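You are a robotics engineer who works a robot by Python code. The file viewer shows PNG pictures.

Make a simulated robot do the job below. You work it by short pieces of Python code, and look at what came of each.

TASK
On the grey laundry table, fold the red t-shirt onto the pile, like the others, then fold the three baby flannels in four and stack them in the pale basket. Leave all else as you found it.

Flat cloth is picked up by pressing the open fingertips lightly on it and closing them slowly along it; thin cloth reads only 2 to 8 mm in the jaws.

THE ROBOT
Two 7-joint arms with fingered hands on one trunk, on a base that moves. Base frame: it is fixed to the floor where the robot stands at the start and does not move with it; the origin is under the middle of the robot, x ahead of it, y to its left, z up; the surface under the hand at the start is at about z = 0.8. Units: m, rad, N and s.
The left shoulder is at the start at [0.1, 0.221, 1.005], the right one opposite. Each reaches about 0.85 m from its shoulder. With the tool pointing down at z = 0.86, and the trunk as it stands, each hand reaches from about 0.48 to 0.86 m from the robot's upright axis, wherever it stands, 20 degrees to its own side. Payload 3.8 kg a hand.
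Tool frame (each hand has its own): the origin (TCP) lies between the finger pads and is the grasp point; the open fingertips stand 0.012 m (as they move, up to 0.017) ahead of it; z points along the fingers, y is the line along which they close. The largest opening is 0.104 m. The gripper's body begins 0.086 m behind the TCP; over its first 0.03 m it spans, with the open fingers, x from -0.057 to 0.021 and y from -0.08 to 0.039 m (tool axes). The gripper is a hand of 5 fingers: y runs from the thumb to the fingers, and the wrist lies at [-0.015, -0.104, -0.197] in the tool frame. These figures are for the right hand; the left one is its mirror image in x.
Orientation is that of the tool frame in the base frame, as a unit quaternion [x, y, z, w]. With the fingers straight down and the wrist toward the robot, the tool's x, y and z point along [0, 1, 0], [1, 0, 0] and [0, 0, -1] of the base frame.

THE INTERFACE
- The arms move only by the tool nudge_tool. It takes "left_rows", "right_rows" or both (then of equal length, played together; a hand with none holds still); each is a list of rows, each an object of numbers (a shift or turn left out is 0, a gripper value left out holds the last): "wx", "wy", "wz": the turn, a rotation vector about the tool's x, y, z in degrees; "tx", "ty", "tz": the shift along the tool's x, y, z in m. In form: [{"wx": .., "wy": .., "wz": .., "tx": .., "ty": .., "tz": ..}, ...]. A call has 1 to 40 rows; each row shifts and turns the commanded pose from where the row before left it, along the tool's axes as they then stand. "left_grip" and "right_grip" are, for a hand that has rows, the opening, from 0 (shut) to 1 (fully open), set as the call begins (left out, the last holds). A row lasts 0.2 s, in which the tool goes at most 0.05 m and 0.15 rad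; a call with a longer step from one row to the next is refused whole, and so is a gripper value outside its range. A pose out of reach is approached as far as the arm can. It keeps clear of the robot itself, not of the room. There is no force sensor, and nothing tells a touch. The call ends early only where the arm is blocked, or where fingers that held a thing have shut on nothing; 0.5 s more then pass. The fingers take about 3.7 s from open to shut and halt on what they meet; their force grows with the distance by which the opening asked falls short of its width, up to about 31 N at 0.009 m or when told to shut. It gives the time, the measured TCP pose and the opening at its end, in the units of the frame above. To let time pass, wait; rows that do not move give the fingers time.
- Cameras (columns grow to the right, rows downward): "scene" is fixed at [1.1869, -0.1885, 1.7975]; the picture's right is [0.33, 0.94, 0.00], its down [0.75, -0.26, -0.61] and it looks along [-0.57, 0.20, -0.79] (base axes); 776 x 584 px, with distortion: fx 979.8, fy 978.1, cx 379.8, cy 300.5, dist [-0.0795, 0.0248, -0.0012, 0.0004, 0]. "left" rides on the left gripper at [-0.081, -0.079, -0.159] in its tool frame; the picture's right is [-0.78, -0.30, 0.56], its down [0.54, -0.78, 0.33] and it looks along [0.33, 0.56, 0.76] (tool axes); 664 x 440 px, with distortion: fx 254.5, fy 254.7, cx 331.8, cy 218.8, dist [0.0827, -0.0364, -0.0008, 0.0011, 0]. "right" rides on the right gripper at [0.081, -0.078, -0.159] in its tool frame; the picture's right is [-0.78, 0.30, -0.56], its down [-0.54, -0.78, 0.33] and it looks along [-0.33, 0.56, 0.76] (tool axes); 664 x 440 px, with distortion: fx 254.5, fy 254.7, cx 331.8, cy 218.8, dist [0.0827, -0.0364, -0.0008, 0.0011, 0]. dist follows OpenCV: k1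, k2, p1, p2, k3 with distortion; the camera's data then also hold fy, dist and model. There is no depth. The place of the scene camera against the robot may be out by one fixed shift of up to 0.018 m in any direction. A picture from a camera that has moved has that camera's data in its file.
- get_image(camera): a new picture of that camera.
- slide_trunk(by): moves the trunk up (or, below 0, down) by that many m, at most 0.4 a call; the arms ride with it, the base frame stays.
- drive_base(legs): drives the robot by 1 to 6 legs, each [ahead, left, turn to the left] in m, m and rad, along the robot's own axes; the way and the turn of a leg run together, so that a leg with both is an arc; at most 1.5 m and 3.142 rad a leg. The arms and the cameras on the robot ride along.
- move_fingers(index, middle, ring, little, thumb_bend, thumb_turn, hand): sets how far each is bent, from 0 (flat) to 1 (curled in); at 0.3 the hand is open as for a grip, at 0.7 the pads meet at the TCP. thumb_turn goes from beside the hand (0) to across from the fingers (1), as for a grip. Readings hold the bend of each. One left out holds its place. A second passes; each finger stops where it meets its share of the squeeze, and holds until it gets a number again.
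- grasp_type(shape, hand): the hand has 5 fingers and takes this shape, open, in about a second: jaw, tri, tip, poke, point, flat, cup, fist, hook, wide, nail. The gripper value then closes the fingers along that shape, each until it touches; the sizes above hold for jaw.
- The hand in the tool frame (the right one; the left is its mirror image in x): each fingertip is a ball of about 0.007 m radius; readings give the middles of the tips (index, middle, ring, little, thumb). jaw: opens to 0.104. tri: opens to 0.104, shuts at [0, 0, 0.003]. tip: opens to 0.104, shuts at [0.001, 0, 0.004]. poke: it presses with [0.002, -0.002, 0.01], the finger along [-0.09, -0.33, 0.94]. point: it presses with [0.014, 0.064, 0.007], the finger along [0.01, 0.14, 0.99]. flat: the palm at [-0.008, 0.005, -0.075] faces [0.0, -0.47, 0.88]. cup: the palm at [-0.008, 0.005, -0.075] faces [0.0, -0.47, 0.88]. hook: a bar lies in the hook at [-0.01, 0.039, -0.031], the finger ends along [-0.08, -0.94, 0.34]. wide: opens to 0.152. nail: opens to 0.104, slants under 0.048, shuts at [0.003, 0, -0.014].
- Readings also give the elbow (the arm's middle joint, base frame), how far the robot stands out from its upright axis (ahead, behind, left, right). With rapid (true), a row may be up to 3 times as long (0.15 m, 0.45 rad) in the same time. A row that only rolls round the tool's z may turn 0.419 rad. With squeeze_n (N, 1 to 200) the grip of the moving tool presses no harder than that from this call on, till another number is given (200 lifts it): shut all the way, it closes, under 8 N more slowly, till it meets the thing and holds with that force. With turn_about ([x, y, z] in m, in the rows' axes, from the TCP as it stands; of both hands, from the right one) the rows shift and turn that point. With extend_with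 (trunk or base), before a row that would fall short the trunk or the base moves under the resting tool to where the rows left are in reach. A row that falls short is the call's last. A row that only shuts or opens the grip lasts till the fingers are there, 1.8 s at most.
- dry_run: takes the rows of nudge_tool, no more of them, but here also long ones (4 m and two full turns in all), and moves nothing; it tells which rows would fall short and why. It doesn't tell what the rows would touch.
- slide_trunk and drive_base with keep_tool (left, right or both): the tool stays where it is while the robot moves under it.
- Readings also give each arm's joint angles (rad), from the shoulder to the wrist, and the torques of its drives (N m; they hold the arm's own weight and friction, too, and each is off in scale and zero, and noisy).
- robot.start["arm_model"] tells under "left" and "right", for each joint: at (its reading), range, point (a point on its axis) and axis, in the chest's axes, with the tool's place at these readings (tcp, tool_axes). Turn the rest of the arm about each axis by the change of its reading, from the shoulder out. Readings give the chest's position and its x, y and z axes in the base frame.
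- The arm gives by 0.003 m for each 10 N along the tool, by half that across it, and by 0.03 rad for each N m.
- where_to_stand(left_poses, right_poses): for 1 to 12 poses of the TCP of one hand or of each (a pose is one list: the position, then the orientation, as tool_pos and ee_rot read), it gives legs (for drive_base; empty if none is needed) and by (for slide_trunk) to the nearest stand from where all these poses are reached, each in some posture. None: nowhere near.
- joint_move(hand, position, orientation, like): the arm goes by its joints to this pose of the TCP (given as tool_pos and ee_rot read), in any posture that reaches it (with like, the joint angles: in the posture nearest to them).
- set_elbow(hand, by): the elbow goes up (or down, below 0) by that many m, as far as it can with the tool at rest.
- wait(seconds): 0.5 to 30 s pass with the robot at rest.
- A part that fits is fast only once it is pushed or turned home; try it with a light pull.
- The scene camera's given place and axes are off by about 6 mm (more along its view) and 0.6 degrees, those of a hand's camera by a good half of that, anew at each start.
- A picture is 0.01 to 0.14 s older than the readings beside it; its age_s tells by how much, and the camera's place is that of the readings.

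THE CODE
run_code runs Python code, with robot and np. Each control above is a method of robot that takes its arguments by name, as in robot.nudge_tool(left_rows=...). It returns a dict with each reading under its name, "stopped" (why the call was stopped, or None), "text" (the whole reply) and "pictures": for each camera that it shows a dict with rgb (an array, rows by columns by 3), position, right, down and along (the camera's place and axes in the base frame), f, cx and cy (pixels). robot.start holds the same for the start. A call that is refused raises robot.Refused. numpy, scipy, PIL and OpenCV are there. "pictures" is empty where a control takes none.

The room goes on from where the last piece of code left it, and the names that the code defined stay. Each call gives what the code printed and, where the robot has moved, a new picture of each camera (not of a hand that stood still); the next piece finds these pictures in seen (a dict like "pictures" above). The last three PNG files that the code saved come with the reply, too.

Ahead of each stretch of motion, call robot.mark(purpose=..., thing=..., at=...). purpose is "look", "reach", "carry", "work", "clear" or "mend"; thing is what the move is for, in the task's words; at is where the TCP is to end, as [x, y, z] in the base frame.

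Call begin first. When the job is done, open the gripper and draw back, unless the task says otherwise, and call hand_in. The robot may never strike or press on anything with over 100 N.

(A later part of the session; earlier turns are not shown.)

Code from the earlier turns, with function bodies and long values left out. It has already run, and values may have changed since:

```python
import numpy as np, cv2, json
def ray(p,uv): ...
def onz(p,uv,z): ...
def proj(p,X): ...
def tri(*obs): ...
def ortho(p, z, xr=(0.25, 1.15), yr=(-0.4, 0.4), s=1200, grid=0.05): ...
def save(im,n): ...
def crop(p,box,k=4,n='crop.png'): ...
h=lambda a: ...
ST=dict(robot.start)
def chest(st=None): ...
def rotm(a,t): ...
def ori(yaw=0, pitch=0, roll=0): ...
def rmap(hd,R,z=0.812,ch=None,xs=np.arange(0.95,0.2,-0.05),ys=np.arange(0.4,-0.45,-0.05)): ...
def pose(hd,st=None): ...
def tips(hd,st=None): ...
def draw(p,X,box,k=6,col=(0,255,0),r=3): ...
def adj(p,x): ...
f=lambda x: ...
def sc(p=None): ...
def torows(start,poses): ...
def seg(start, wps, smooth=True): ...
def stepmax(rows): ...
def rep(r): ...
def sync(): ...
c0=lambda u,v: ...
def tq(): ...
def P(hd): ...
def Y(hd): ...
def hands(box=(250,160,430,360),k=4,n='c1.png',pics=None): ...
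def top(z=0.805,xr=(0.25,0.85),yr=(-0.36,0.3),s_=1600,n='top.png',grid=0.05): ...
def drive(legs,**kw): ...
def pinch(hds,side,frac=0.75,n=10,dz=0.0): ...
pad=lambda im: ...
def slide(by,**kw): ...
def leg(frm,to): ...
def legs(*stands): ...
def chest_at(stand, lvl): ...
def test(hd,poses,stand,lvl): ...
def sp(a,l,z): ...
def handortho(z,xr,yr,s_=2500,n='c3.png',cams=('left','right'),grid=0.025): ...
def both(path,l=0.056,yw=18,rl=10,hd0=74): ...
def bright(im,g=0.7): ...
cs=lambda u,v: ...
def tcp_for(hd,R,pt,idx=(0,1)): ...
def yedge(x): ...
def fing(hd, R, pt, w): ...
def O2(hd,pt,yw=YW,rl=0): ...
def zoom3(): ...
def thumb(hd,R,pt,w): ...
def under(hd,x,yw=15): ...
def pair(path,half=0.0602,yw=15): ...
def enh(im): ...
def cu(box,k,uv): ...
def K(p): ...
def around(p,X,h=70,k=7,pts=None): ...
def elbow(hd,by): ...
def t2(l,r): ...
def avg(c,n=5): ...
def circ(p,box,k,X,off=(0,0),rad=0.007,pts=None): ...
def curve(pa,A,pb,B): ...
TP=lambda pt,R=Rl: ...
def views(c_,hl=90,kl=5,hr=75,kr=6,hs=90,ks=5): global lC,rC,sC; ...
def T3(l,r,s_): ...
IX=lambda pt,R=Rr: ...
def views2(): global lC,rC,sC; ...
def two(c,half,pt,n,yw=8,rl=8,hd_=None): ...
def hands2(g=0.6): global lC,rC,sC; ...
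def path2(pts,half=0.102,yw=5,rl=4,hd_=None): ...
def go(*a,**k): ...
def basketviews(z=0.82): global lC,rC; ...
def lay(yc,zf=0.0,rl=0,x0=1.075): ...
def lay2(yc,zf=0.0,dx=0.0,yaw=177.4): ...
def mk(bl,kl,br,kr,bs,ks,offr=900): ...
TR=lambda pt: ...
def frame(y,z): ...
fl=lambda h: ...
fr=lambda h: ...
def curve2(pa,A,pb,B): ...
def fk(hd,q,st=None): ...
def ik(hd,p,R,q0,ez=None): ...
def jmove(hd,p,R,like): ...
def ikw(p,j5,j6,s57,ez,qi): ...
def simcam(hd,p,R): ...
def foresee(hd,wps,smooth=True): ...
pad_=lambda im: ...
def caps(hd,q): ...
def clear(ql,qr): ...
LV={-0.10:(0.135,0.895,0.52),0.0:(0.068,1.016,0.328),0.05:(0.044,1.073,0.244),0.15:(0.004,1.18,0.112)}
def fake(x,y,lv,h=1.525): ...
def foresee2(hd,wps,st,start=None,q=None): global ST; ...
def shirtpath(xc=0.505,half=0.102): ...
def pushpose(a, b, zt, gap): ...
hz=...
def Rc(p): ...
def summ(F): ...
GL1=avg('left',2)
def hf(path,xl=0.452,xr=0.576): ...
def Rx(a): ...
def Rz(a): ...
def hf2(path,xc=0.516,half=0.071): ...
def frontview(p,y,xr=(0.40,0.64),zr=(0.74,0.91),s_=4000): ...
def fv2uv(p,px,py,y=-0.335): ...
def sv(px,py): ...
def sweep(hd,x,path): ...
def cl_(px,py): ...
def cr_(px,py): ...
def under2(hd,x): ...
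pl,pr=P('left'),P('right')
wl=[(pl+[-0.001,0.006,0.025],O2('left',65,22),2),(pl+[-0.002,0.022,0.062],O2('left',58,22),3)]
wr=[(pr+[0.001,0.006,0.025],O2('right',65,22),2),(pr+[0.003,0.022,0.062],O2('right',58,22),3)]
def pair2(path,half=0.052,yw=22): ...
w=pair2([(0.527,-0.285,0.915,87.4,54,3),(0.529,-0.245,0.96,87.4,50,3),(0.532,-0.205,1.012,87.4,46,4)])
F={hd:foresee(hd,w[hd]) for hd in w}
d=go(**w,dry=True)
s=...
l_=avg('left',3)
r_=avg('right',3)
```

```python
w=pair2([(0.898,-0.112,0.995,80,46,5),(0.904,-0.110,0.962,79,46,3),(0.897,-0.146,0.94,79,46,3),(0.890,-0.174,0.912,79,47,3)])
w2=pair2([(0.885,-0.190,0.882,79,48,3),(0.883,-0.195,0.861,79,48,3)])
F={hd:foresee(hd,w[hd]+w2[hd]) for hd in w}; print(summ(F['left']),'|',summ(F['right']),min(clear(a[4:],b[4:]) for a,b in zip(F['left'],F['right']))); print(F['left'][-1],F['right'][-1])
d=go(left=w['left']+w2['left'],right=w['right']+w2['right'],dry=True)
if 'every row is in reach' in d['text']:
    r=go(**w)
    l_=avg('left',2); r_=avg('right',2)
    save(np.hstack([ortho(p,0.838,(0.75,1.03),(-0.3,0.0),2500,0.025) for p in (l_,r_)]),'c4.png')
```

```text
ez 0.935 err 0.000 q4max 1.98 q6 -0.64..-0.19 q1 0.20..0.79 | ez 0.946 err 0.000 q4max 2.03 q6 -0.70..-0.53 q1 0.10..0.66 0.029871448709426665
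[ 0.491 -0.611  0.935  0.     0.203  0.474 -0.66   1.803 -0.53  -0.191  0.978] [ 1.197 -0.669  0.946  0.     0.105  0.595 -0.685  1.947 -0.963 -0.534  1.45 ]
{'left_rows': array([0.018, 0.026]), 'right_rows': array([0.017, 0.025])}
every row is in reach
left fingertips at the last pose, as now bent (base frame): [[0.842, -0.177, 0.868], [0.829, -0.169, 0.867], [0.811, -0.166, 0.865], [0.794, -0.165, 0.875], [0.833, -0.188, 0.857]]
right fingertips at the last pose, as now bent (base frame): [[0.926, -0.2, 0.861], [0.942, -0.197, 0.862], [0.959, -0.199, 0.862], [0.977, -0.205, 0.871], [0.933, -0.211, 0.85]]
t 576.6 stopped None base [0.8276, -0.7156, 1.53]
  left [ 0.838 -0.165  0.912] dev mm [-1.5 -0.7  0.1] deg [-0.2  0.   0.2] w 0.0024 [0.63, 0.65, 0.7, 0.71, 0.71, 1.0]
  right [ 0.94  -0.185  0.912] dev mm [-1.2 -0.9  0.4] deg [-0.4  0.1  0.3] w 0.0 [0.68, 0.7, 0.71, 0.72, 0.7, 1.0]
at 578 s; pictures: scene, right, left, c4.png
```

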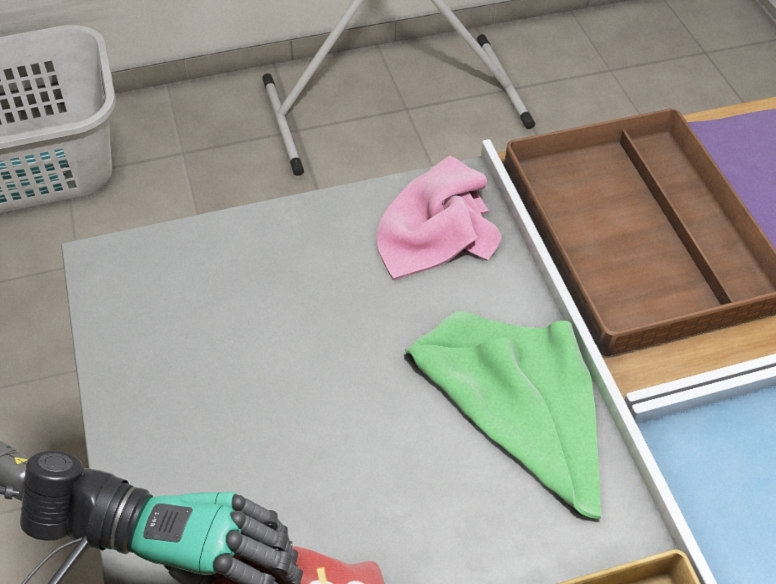

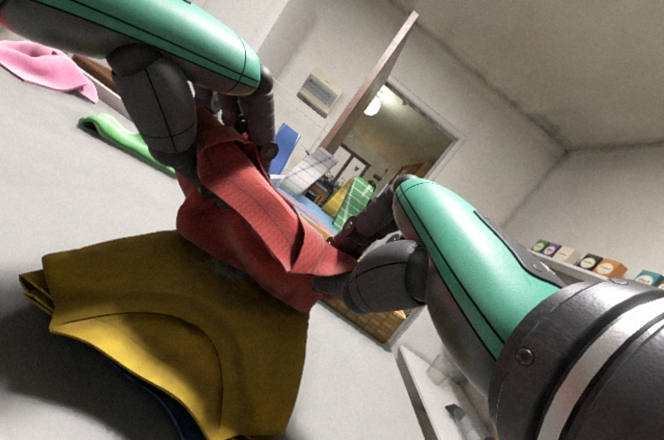

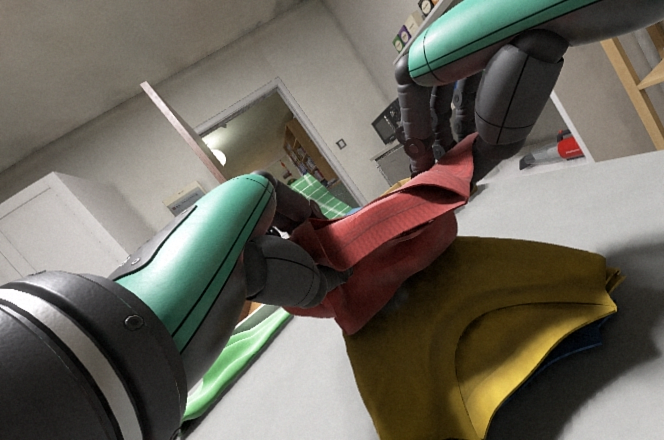

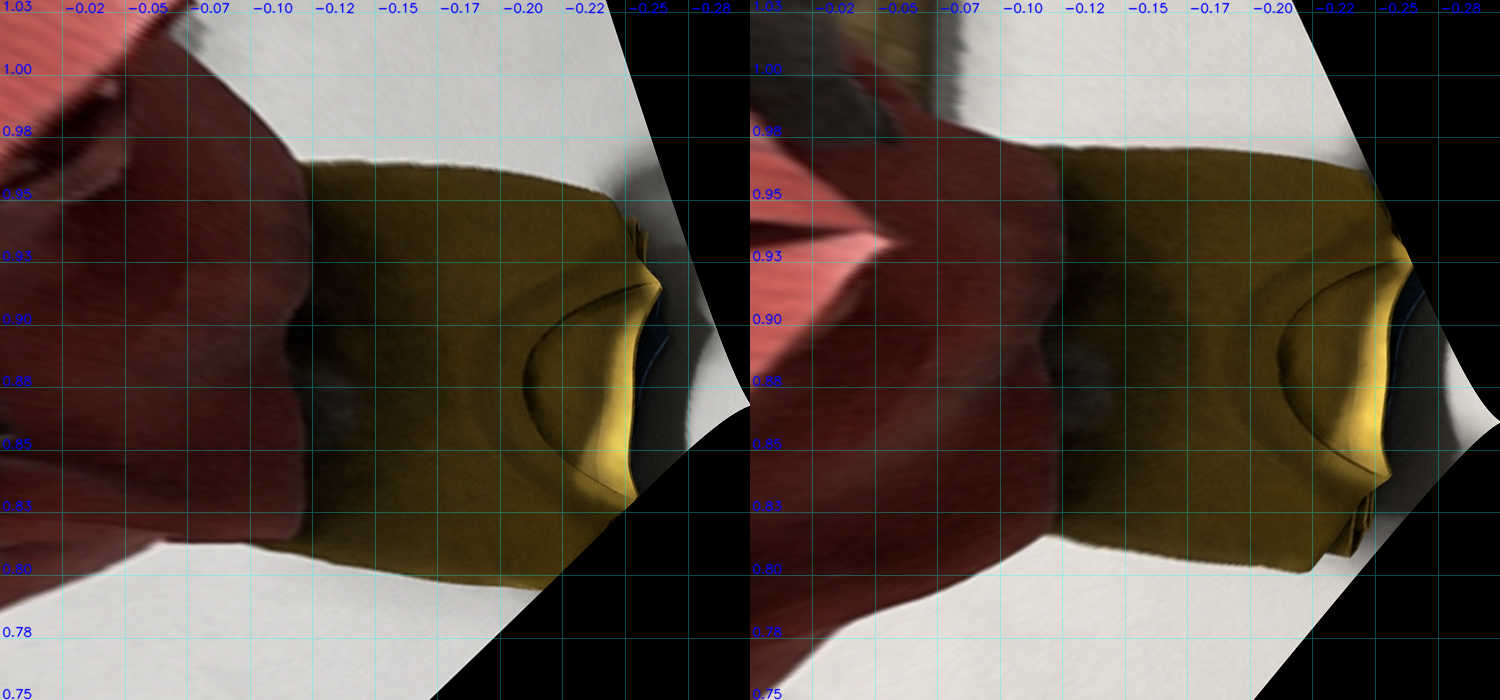

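```python
w2=pair2([(0.885,-0.190,0.882,79,48,3),(0.883,-0.196,0.861,79,48,3)])
r=go(**w2); tq(); print(tips('left')[4],tips('right')[4])
hz('c1.png',bl=(270,100,640,400),br=(24,100,394,400),k=3,g=0.5)
s=sc(); save(bright(crop(s,(200,500,450,584),5,None),0.7),'c2.png'); print(onz(s,[(378,563)],0.855))
```

```text
t 583.0 stopped None base [0.8276, -0.7156, 1.53]
  left [ 0.831 -0.186  0.861] dev mm [-0.9 -0.4 -0.1] deg [0.1 0.2 0. ] w 0.0024 [0.63, 0.65, 0.7, 0.71, 0.71, 1.0]
  right [ 0.933 -0.207  0.862] dev mm [-1.2 -1.3  0.9] deg [-0.2 -0.2  0.4] w 0.0 [0.68, 0.7, 0.71, 0.72, 0.7, 1.0]
    left [9.01, 1.19, 3.44, 6.92, -0.12, 0.44, -0.03] tipz [0.861 0.859 0.857 0.867 0.85 ]
    right [7.22, 2.65, 3.42, 5.69, -0.42, -0.09, -0.12] tipz [0.855 0.856 0.855 0.864 0.844]
[ 0.833 -0.19   0.857] [ 0.933 -0.212  0.851]
[[ 0.825 -0.064  0.855]]
at 585 s; pictures: scene, right, left, c2.png
```

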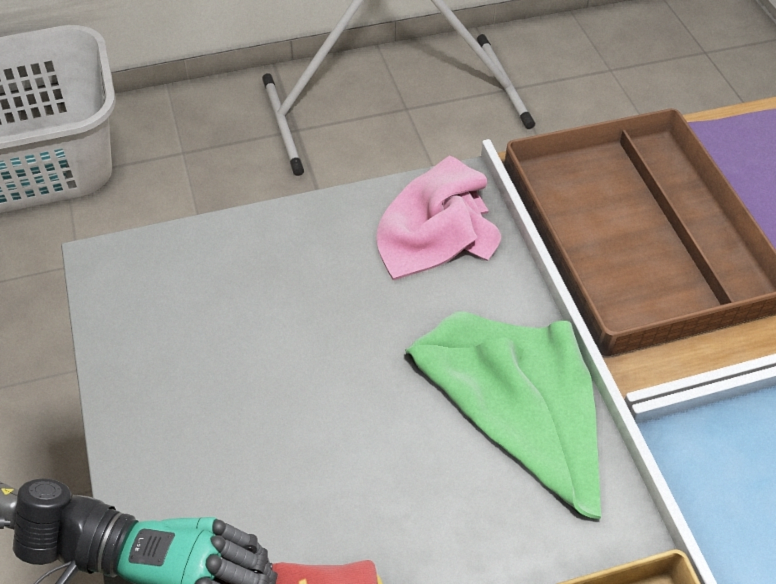

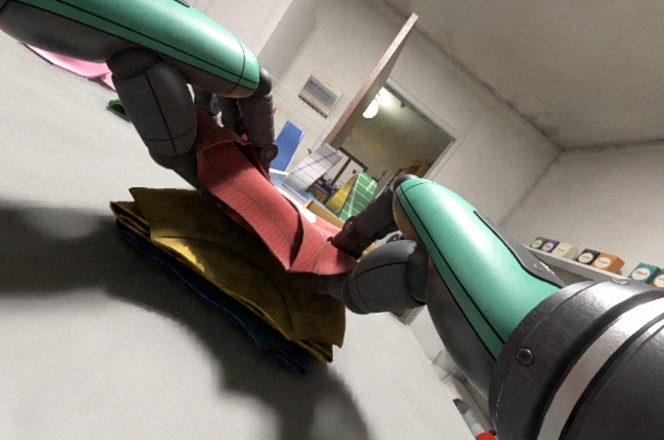

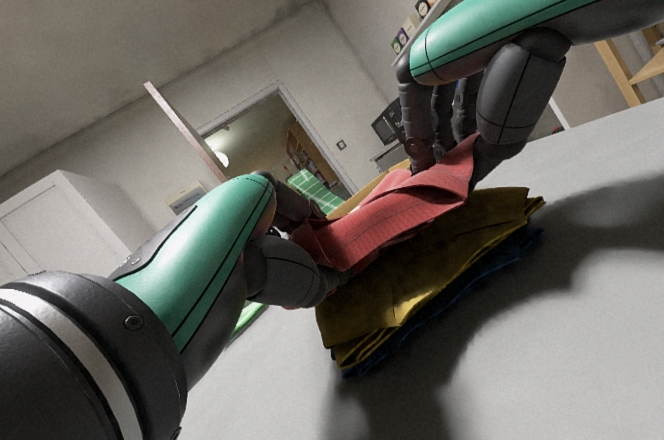

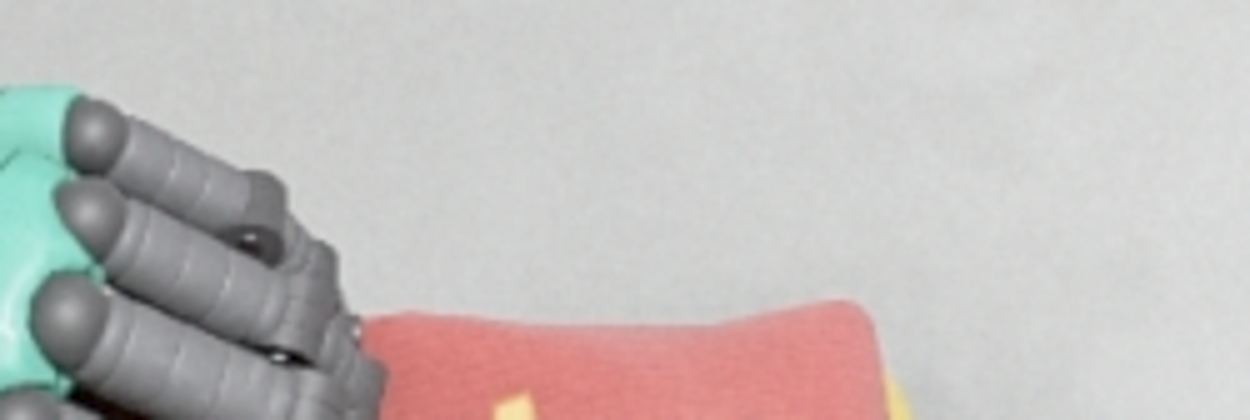

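```python
robot.mark(purpose='clear',thing='red t-shirt',at=[0.96,-0.29,0.88])
W={}
for hd in('left','right'):
    p=P(hd)+[0,0,0.001]+0.016*Y(hd); h_=np.radians(79+(-22 if hd=='left' else 22)); back=-np.array([np.cos(h_),np.sin(h_),0])
    W[hd]=[(p,None,6),(p+0.03*back+[0,0,0.000],None,3),(p+0.065*back+[0,0,-0.001],None,3),(p+0.095*back+[0,0,-0.001],None,2)]
F={hd:foresee(hd,W[hd],False) for hd in W}; print(summ(F['left']),'|',summ(F['right'])); print(F['left'][-1],F['right'][-1])
d=go(**W,dry=True,smooth=False)
if 'every row is in reach' in d['text']:
    r=go(**W,lg=0.034/0.104,rg=0.034/0.104,smooth=False)
    hz('c1.png',bl=(270,100,600,400),br=(64,100,394,400),k=3,g=0.5)
    s=sc(); save(bright(crop(s,(200,500,450,584),5,None),0.7),'c2.png')
```

```text
ez 0.936 err 0.000 q4max 2.08 q6 -0.23..-0.18 q1 -0.10..0.26 | ez 0.946 err 0.000 q4max 2.20 q6 -0.60..-0.53 q1 -0.18..0.14
[ 0.447 -0.684  0.951  0.    -0.098  0.614 -0.509  2.08  -0.578 -0.176  0.999] [ 1.23  -0.735  0.975  0.    -0.182  0.746 -0.611  2.203 -1.112 -0.599  1.551]
{'left_rows': array([0.015, 0.   ]), 'right_rows': array([0.015, 0.   ])}
every row is in reach
left fingertips at the last pose, as now bent (base frame): [[0.798, -0.249, 0.88], [0.783, -0.241, 0.878], [0.765, -0.239, 0.876], [0.747, -0.237, 0.886], [0.788, -0.26, 0.868]]
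right fingertips at the last pose, as now bent (base frame): [[0.942, -0.283, 0.874], [0.958, -0.28, 0.874], [0.976, -0.282, 0.874], [0.993, -0.288, 0.883], [0.949, -0.294, 0.862]]
t 590.3 stopped None base [0.8276, -0.7156, 1.53]
  left [ 0.786 -0.257  0.873] dev mm [-0.2 -0.6  0. ] deg [0.1 0.2 0.2] w 0.0355 [0.57, 0.57, 0.57, 0.57, 0.56, 1.0]
  right [ 0.949 -0.289  0.874] dev mm [-1.2 -0.5  0.8] deg [-0.2 -0.2  0.4] w 0.0352 [0.57, 0.57, 0.57, 0.57, 0.56, 1.0]
at 590 s; pictures: scene, right, left, c1.png, c2.png
```

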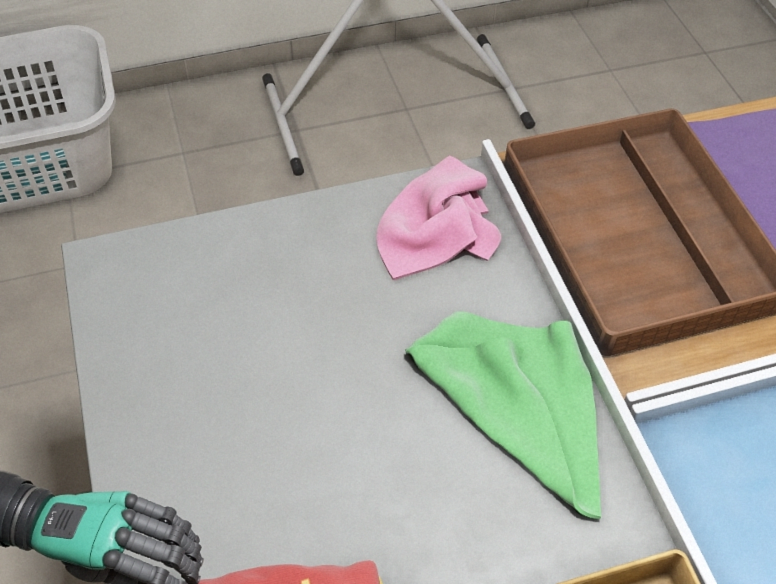

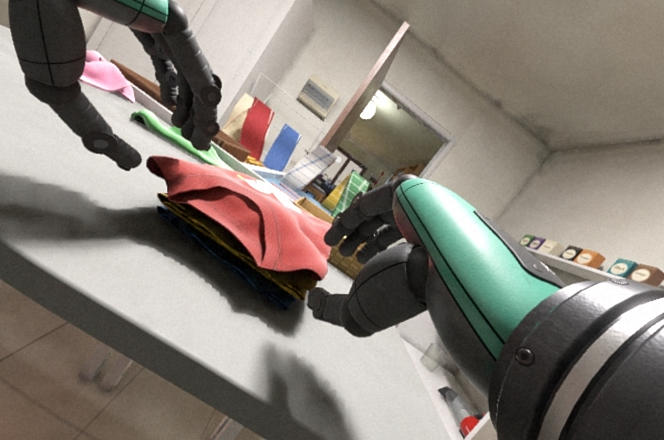

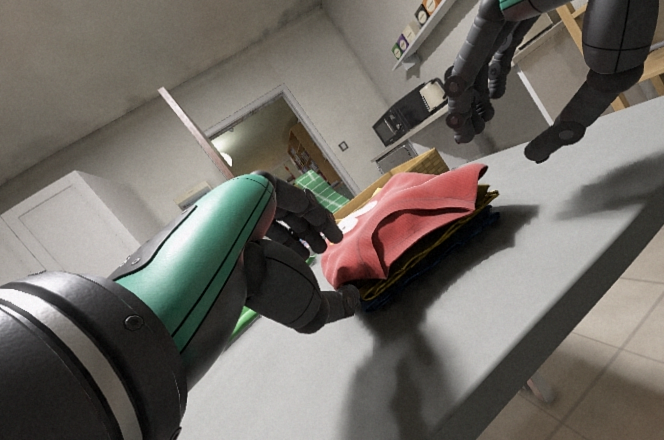

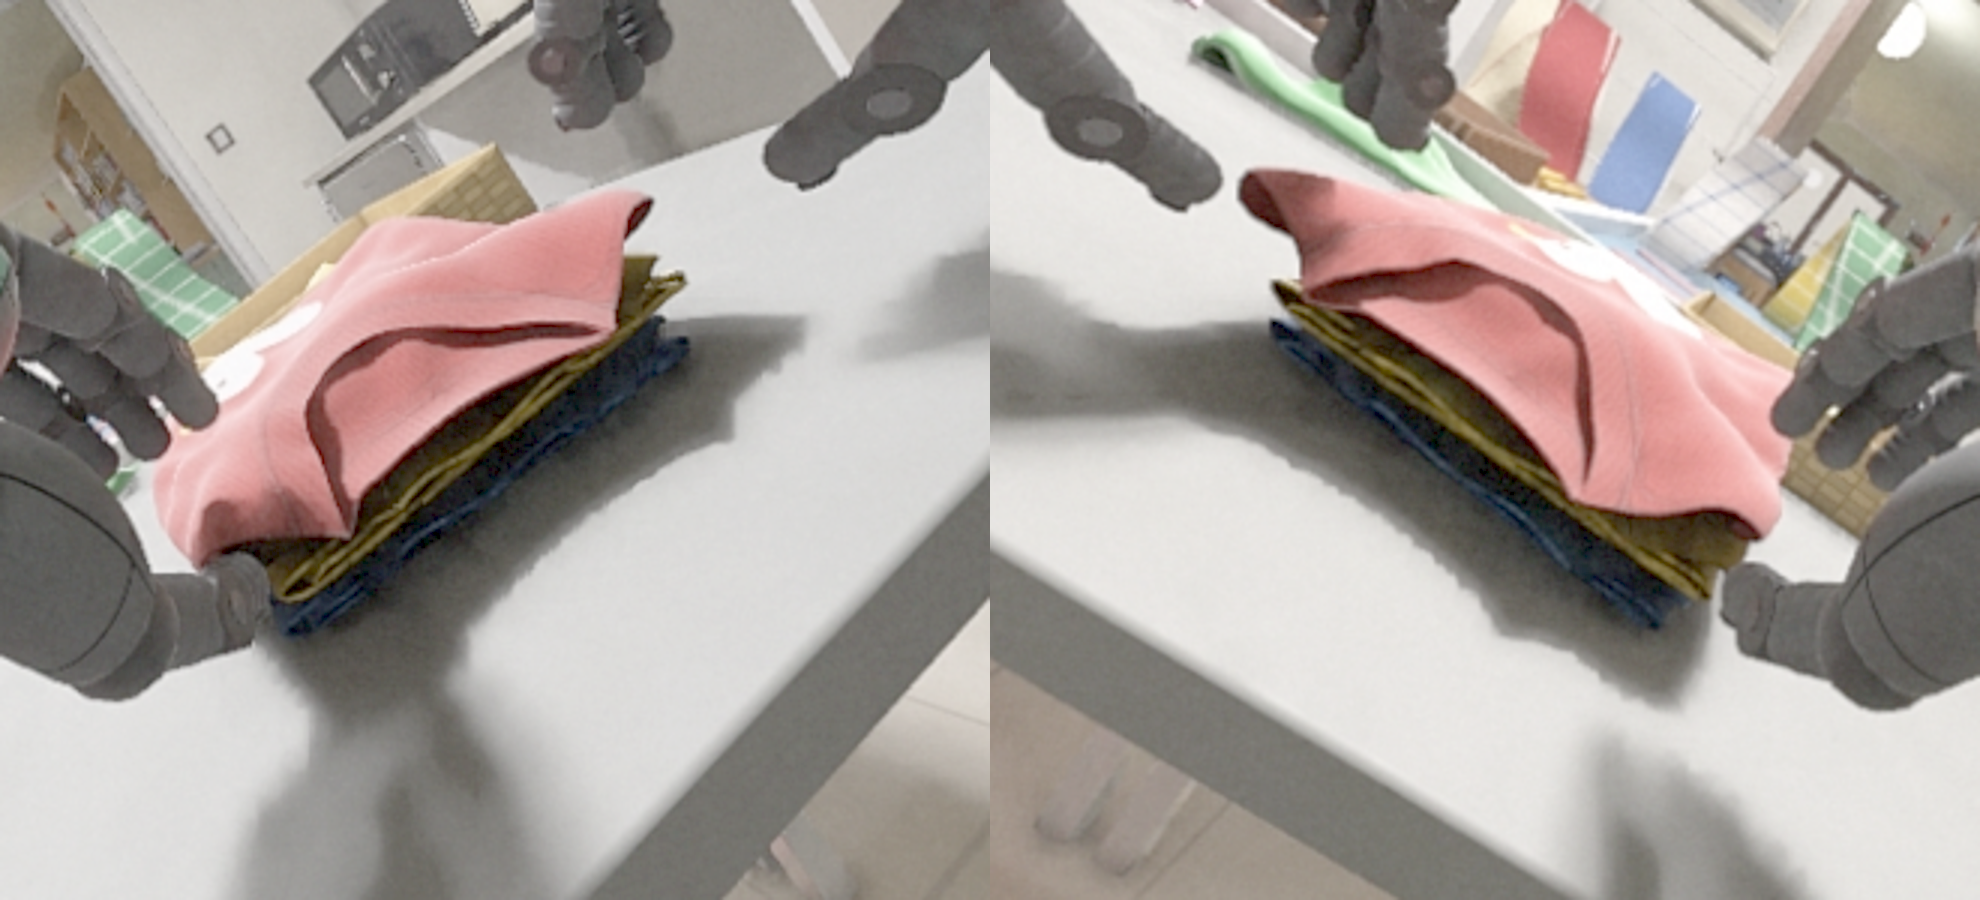

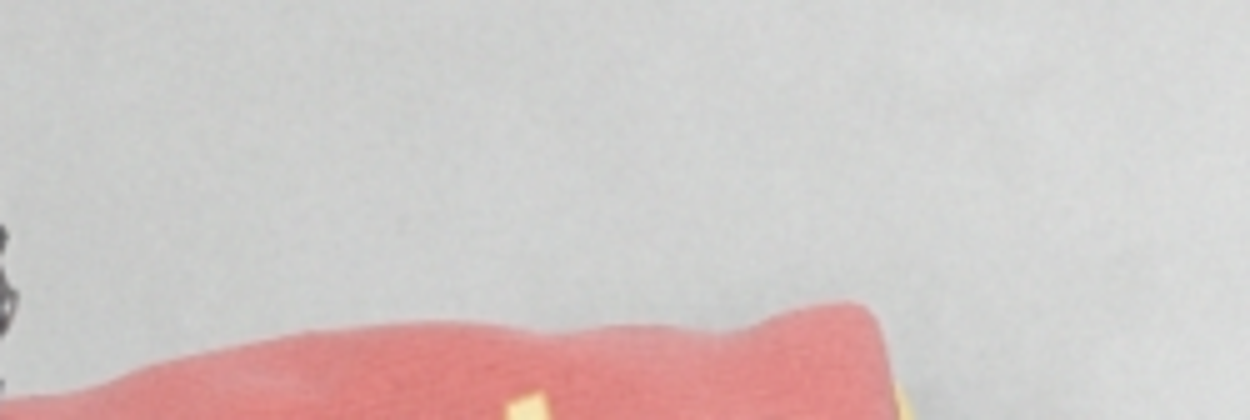

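```python
SG=sc(avg('scene',8))
save(bright(crop(SG,(395,295,615,535),5,None),1.3),'c1.png')
save(bright(crop(GL1,(290,5,420,175),7,None),1.0),'c2.png')
save(bright(crop(SG,(365,145,515,290),7,None),1.4),'c3.png')
```

```text
at 590 s; pictures: c1.png, c2.png, c3.png
```

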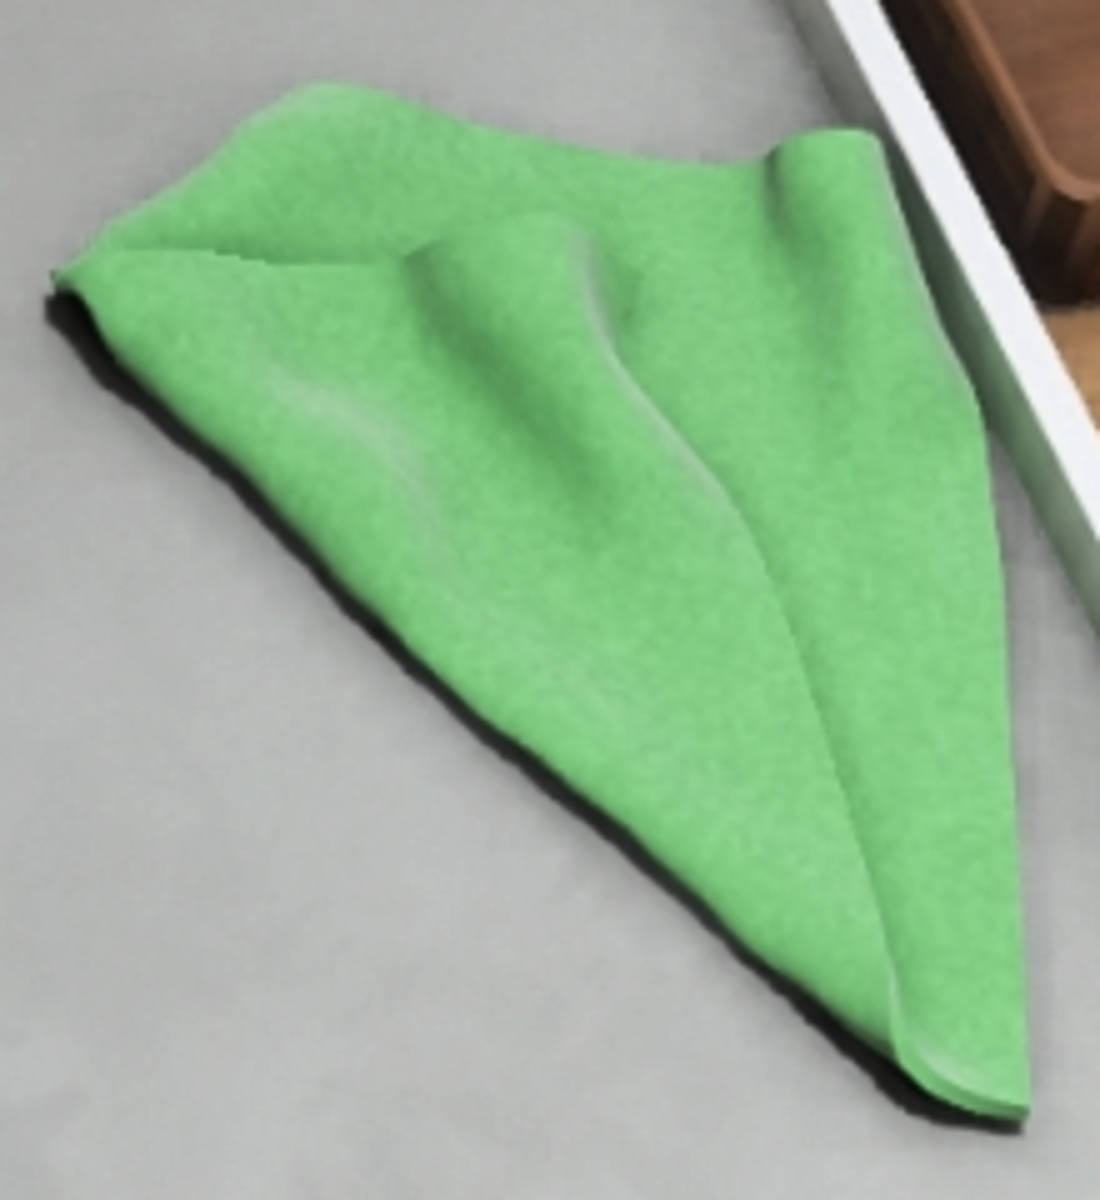

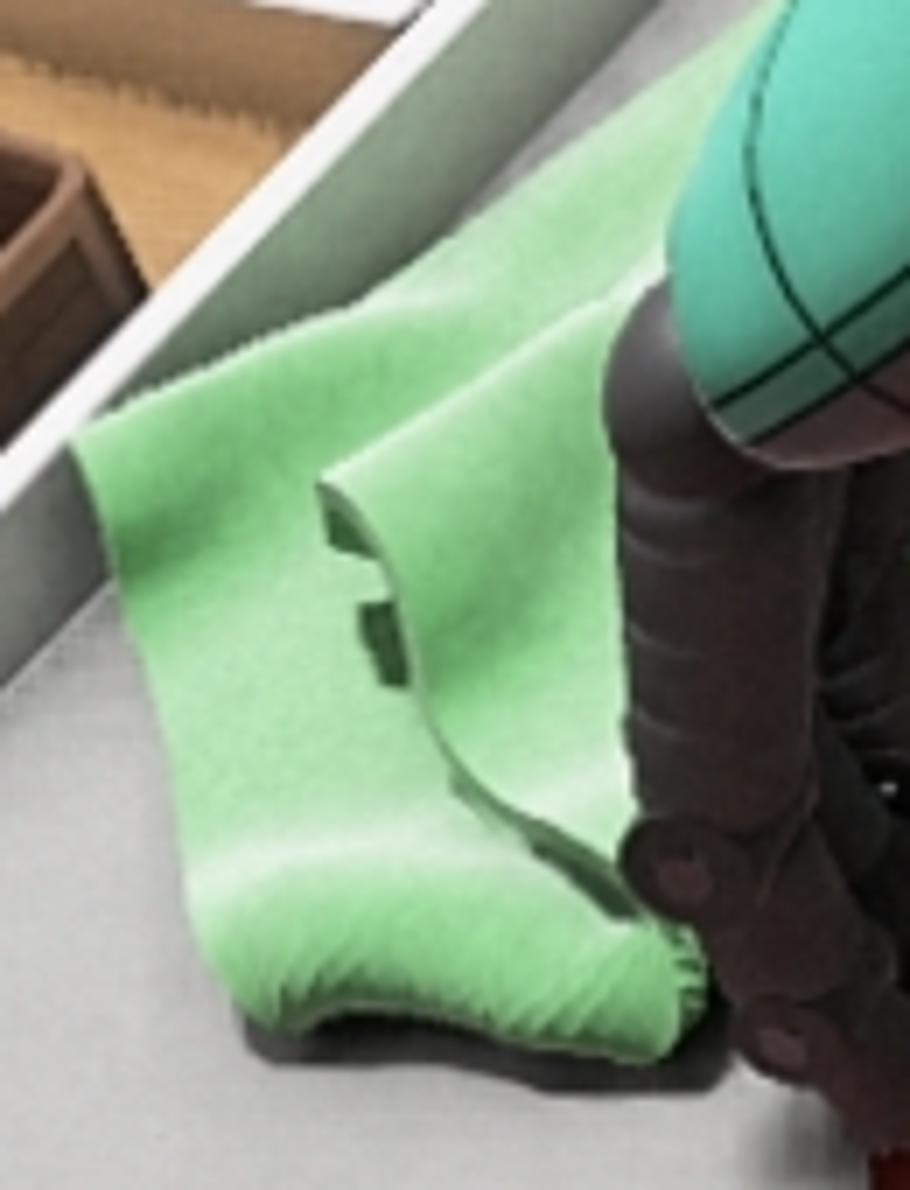

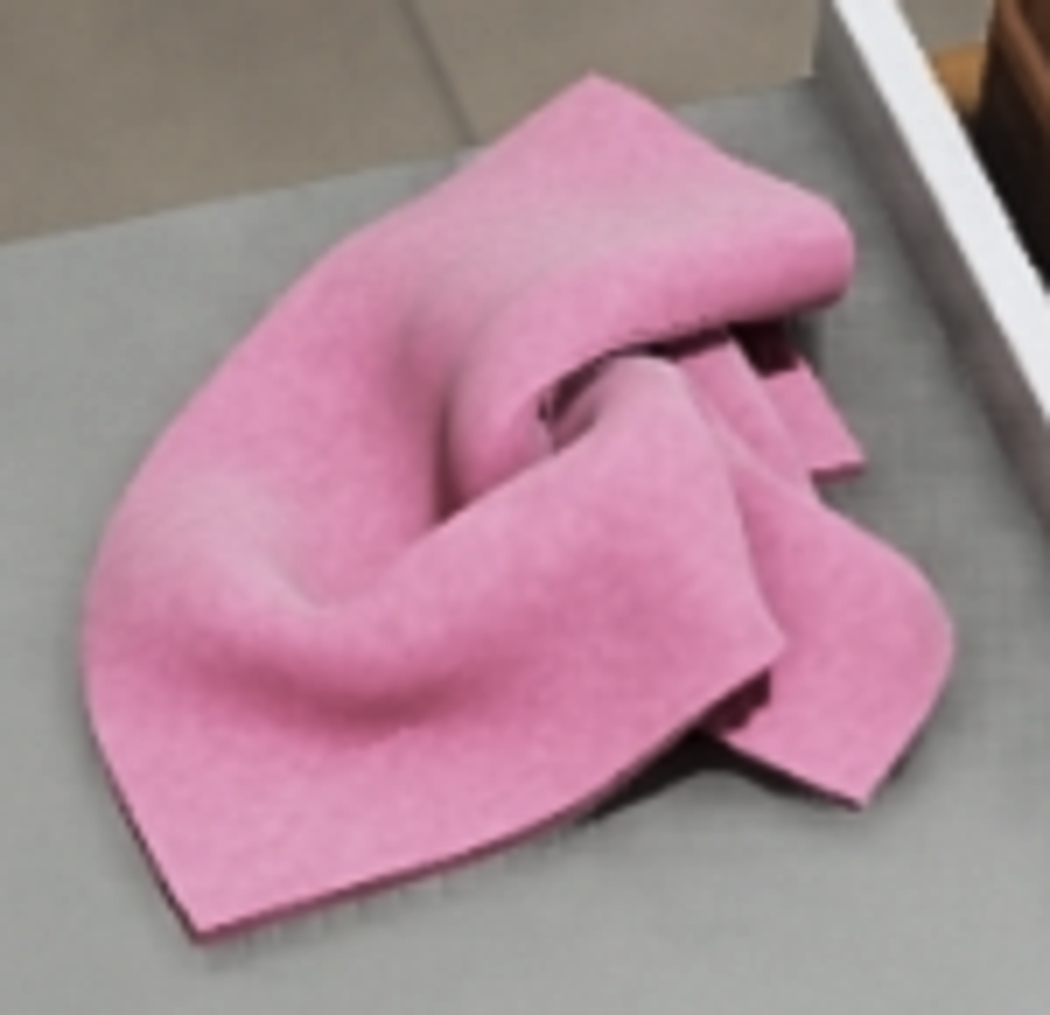

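```python
wl=[([0.775,-0.26,0.93],ori(62,42),3),([0.735,-0.19,1.01],ori(74,22),6),([0.71,-0.11,1.04],ori(80,8),4)]
wr=[([0.955,-0.29,0.935],ori(100,42),3),([0.965,-0.21,1.01],ori(98,22),6),([0.95,-0.12,1.04],ori(98,8),4)]
FL=foresee('left',wl); FR=foresee('right',wr); print(summ(FL),FL[-1]); print(summ(FR),FR[-1])
for bx,by in((0.70,-0.53),(0.66,-0.53)):
  for lv in (0.15,0.11,0.07):
    dx,dy=bx-0.8276,by+0.7156; dz=lv-0.17
    out=[]
    for hd,w0,F,tg in(('left',wl,FL,([0.60,0.19,0.83],ori(82,10))),('right',wr,FR,([0.818,0.175,0.818],ori(100,15)))):
        st=(np.array(w0[-1][0])+[dx,dy,dz],w0[-1][1])
        G=foresee2(hd,[(st[0],None,1),(np.array(tg[0])+[0,0,0.06],tg[1],5),(tg[0],None,3)],fake(bx,by,lv),start=st,q=F[-1,4:])
        out.append(summ(G)+' el '+str(G[-1,:3].round(2)))
    print(bx,lv,' | '.join(out))
d=go(left=wl,right=wr,dry=True)
```

```text
ez 0.963 err 0.000 q4max 2.37 q6 -1.49..-0.32 q1 -0.05..0.98 [ 0.481 -0.446  1.054  0.     0.982  0.529 -0.618  1.767  0.568 -1.489  0.534]
ez 0.984 err 0.000 q4max 2.48 q6 -1.48..-0.67 q1 -0.14..1.02 [ 1.169 -0.464  1.056  0.     1.023  0.458 -0.677  1.733  0.555 -1.483  0.541]
0.7 0.15 ez 1.006 err 0.000 q4max 1.81 q6 -1.51..-0.88 q1 0.97..1.03 el [ 0.43 -0.24  1.01] | ez 0.995 err 0.000 q4max 1.76 q6 -1.51..-0.74 q1 0.93..1.04 el [ 0.99 -0.27  1.  ]
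0.7 0.11 ez 0.962 err 0.000 q4max 1.87 q6 -1.55..-1.02 q1 1.02..1.10 el [ 0.41 -0.23  0.96] | ez 0.950 err 0.000 q4max 1.83 q6 -1.55..-0.89 q1 0.97..1.07 el [ 1.01 -0.26  0.95]
0.7 0.07 ez 0.922 err 0.000 q4max 1.94 q6 -1.59..-1.16 q1 1.04..1.17 el [ 0.4  -0.22  0.92] | ez 0.910 err 0.000 q4max 1.90 q6 -1.59..-1.02 q1 1.03..1.14 el [ 1.02 -0.25  0.91]
0.66 0.15 ez 1.011 err 0.000 q4max 1.81 q6 -1.51..-0.88 q1 0.99..1.06 el [ 0.41 -0.24  1.01] | ez 0.994 err 0.000 q4max 1.76 q6 -1.51..-0.72 q1 0.91..1.04 el [ 0.97 -0.28  0.99]
0.66 0.11 ez 0.966 err 0.000 q4max 1.87 q6 -1.55..-1.03 q1 1.02..1.13 el [ 0.4  -0.22  0.97] | ez 0.950 err 0.000 q4max 1.83 q6 -1.55..-0.87 q1 0.95..1.07 el [ 0.99 -0.27  0.95]
0.66 0.07 ez 0.926 err 0.000 q4max 1.94 q6 -1.59..-1.17 q1 1.04..1.20 el [ 0.38 -0.21  0.93] | ez 0.909 err 0.000 q4max 1.90 q6 -1.59..-1.00 q1 1.00..1.11 el [ 1.   -0.26  0.91]
{'left_rows': array([0.024, 0.068]), 'right_rows': array([0.027, 0.061])}
every row is in reach
left fingertips at the last pose, as now bent (base frame): [[0.72, -0.087, 1.039], [0.703, -0.084, 1.039], [0.686, -0.08, 1.043], [0.673, -0.078, 1.055], [0.705, -0.134, 1.033]]
right fingertips at the last pose, as now bent (base frame): [[0.939, -0.097, 1.04], [0.956, -0.094, 1.04], [0.972, -0.092, 1.044], [0.988, -0.089, 1.057], [0.952, -0.144, 1.034]]
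at 590 s; pictures: scene
```

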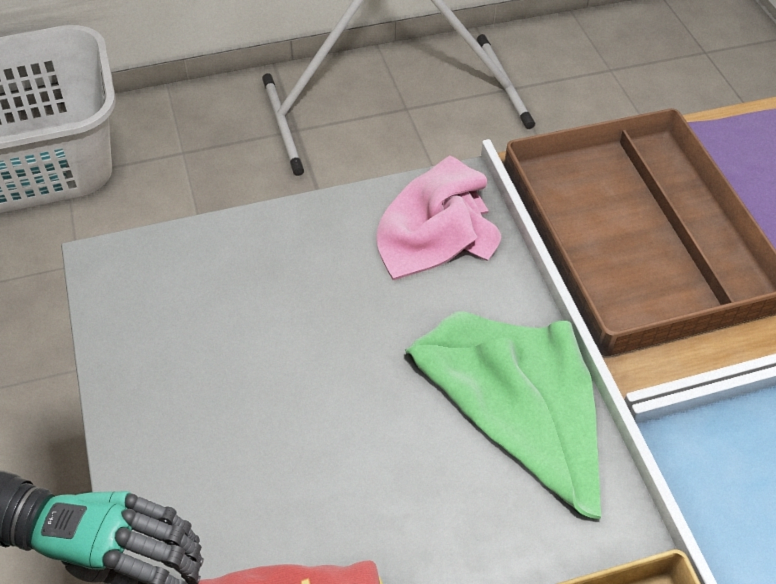

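```python
LV[0.17]=(-0.0013,1.2018,0.0896)
wr=[([0.955,-0.283,0.935],ori(100,42),3),([0.962,-0.19,1.005],ori(98,24),6),([0.95,-0.11,1.035],ori(98,8),4)]
wl=[([0.775,-0.255,0.93],ori(62,42),3),([0.745,-0.18,1.005],ori(74,24),6),([0.73,-0.10,1.035],ori(80,8),4)]
FL=foresee('left',wl); FR=foresee('right',wr); print(summ(FL),summ(FR))
d=go(left=wl,right=wr,dry=True)
if 'every row is in reach' in d['text']:
    robot.mark(purpose='reach',thing='green flannel, two corners',at=[0.818,0.175,0.82])
    r=go(left=wl,right=wr,lg=0.036/0.104,rg=0.036/0.104)
    l_=avg('left',2); r_=avg('right',2); PL,PR=l_,r_
    save(np.hstack([ortho(p,0.858,(0.75,1.03),(-0.33,0.0),2500,0.025) for p in (l_,r_)]),'c4.png')
```

```text
ez 0.963 err 0.000 q4max 2.35 q6 -1.48..-0.32 q1 -0.04..1.01 ez 0.984 err 0.000 q4max 2.44 q6 -1.45..-0.67 q1 -0.14..1.04
{'left_rows': array([0.024, 0.075]), 'right_rows': array([0.023, 0.07 ])}
every row is in reach
left fingertips at the last pose, as now bent (base frame): [[0.74, -0.077, 1.034], [0.723, -0.074, 1.034], [0.706, -0.07, 1.038], [0.693, -0.068, 1.05], [0.725, -0.124, 1.028]]
right fingertips at the last pose, as now bent (base frame): [[0.939, -0.087, 1.035], [0.956, -0.085, 1.035], [0.972, -0.082, 1.039], [0.988, -0.079, 1.051], [0.952, -0.134, 1.029]]
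t 593.4 stopped None base [0.8276, -0.7157, 1.53]
  left [ 0.73  -0.101  1.035] dev mm [ 0.4 -0.5 -0.1] deg [-0.   0.1 -0.2] w 0.0369 [0.56, 0.56, 0.56, 0.56, 0.56, 1.0]
  right [ 0.949 -0.111  1.036] dev mm [-1.2 -1.1  0.6] deg [0.  0.  0.2] w 0.0366 [0.56, 0.56, 0.56, 0.56, 0.56, 1.0]
at 593 s; pictures: scene, right, left, c4.png
```

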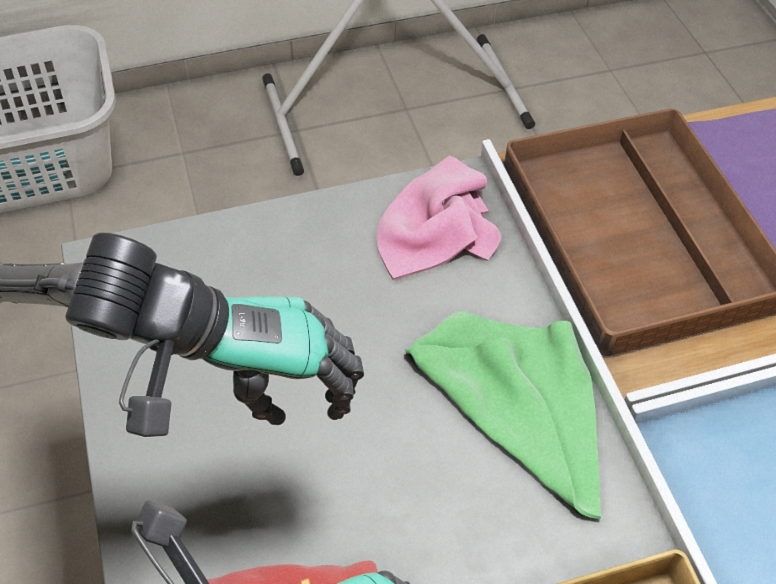

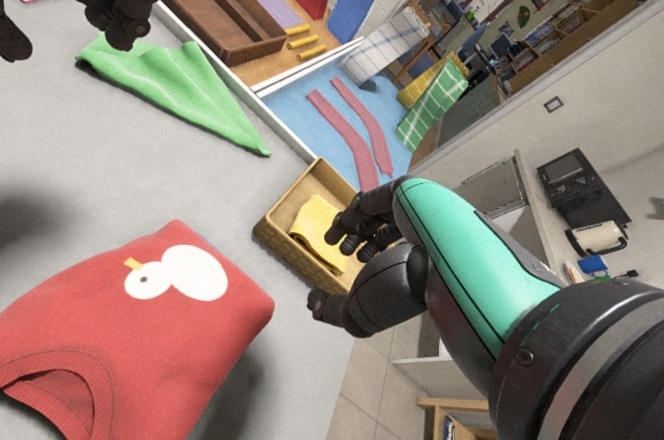

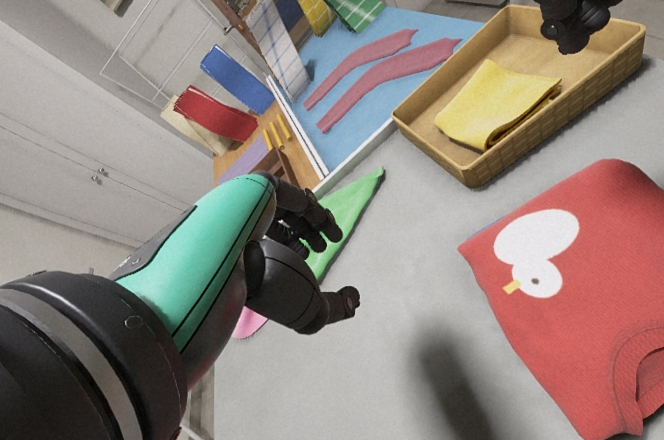

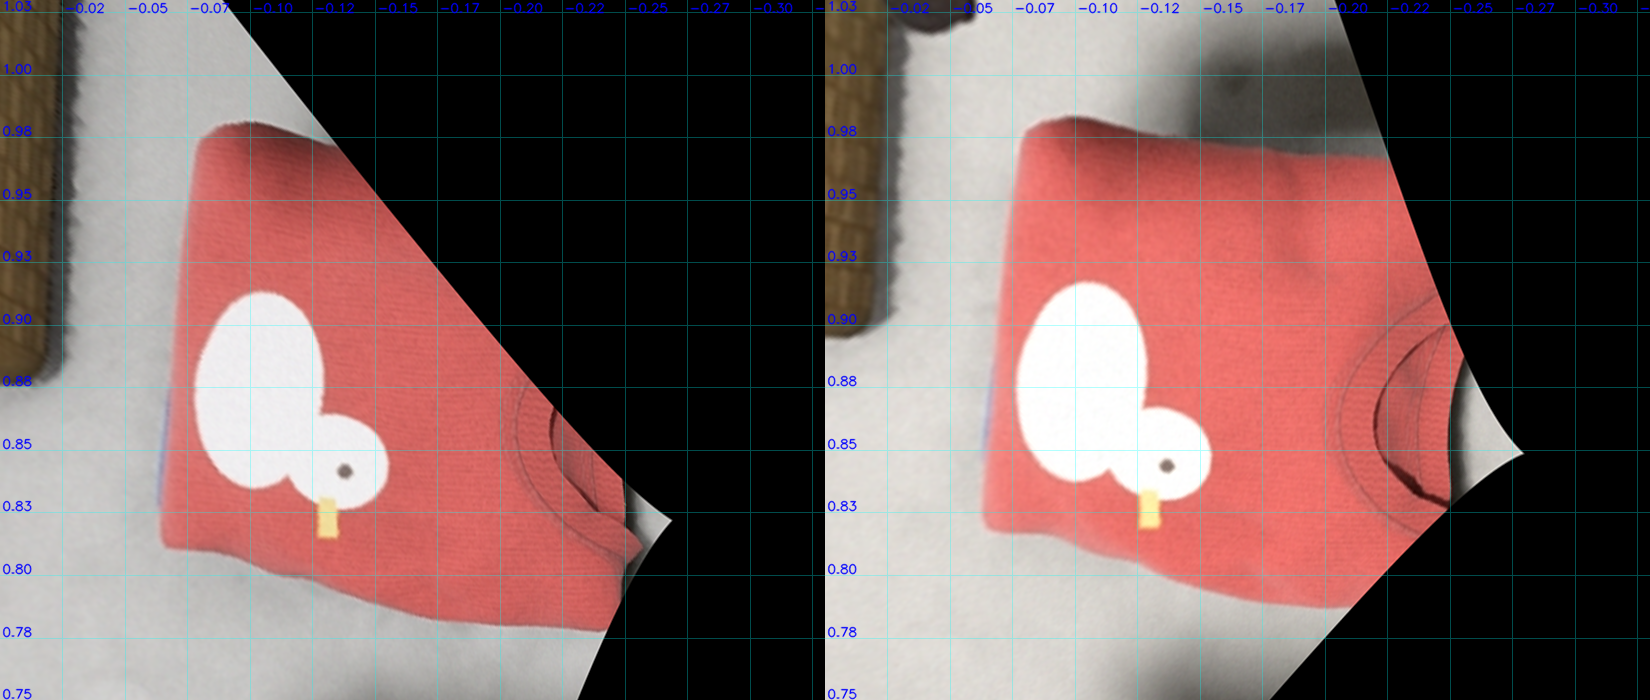

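```python
def caps2(hd,q):
    p,R,J=fk(hd,q); sg=1 if hd=='right' else -1
    L=[(J[1],J[3],0.06),(J[3],J[3],0.085),(J[3],J[5],0.045),(J[5],J[5],0.055),(J[5],p+R@[-0.015*sg,0.0,-0.08],0.04),(J[6],p+R@[0.081*sg,-0.078,-0.159],0.025)]
    return [(a+(b-a)*t,r_) for a,b,r_ in L for t in np.linspace(0,1,7)]
PILE=(np.array([0.785,-0.265,0.80]),np.array([0.985,-0.06,0.876]))
BASK=(np.array([0.905,0.008,0.80]),np.array([1.152,0.235,0.858]))
def boxd(hd,F,box=PILE,st=None):
    old={k:ST[k] for k in (st or {})}; ST.update(st or {})
    try: return round(float(min(np.linalg.norm(np.maximum(np.maximum(box[0]-c,c-box[1]),0))-r_ for f in F for c,r_ in caps2(hd,f[4:]))),3)
    finally: ST.update(old)
r=drive(legs((0.68,-0.53,1.525)))
l_=avg('left',4); r_=avg('right',4); GA,GB=l_,r_
save(np.hstack([around(l_,[0.60,0.19,0.82],60,8),around(r_,[0.60,0.19,0.82],60,8)]),'c1.png')
save(np.hstack([around(l_,[0.82,0.185,0.81],60,8),around(r_,[0.82,0.185,0.81],60,8)]),'c2.png')
```

```text
t 596.0 stopped None base [0.6802, -0.5244, 1.53]
  left [0.583 0.091 1.033] dev mm [0. 0. 0.] deg [0. 0. 0.] w 0.0369 [0.56, 0.56, 0.56, 0.56, 0.56, 1.0]
  right [0.803 0.081 1.034] dev mm [0. 0. 0.] deg [0. 0. 0.] w 0.0366 [0.56, 0.56, 0.56, 0.56, 0.56, 1.0]
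box (338, 193, 458, 313) k 8
box (96, 108, 216, 228) k 8
box (473, 98, 593, 218) k 8
box (217, 205, 337, 325) k 8
at 596 s; pictures: scene, right, left, c1.png, c2.png
```

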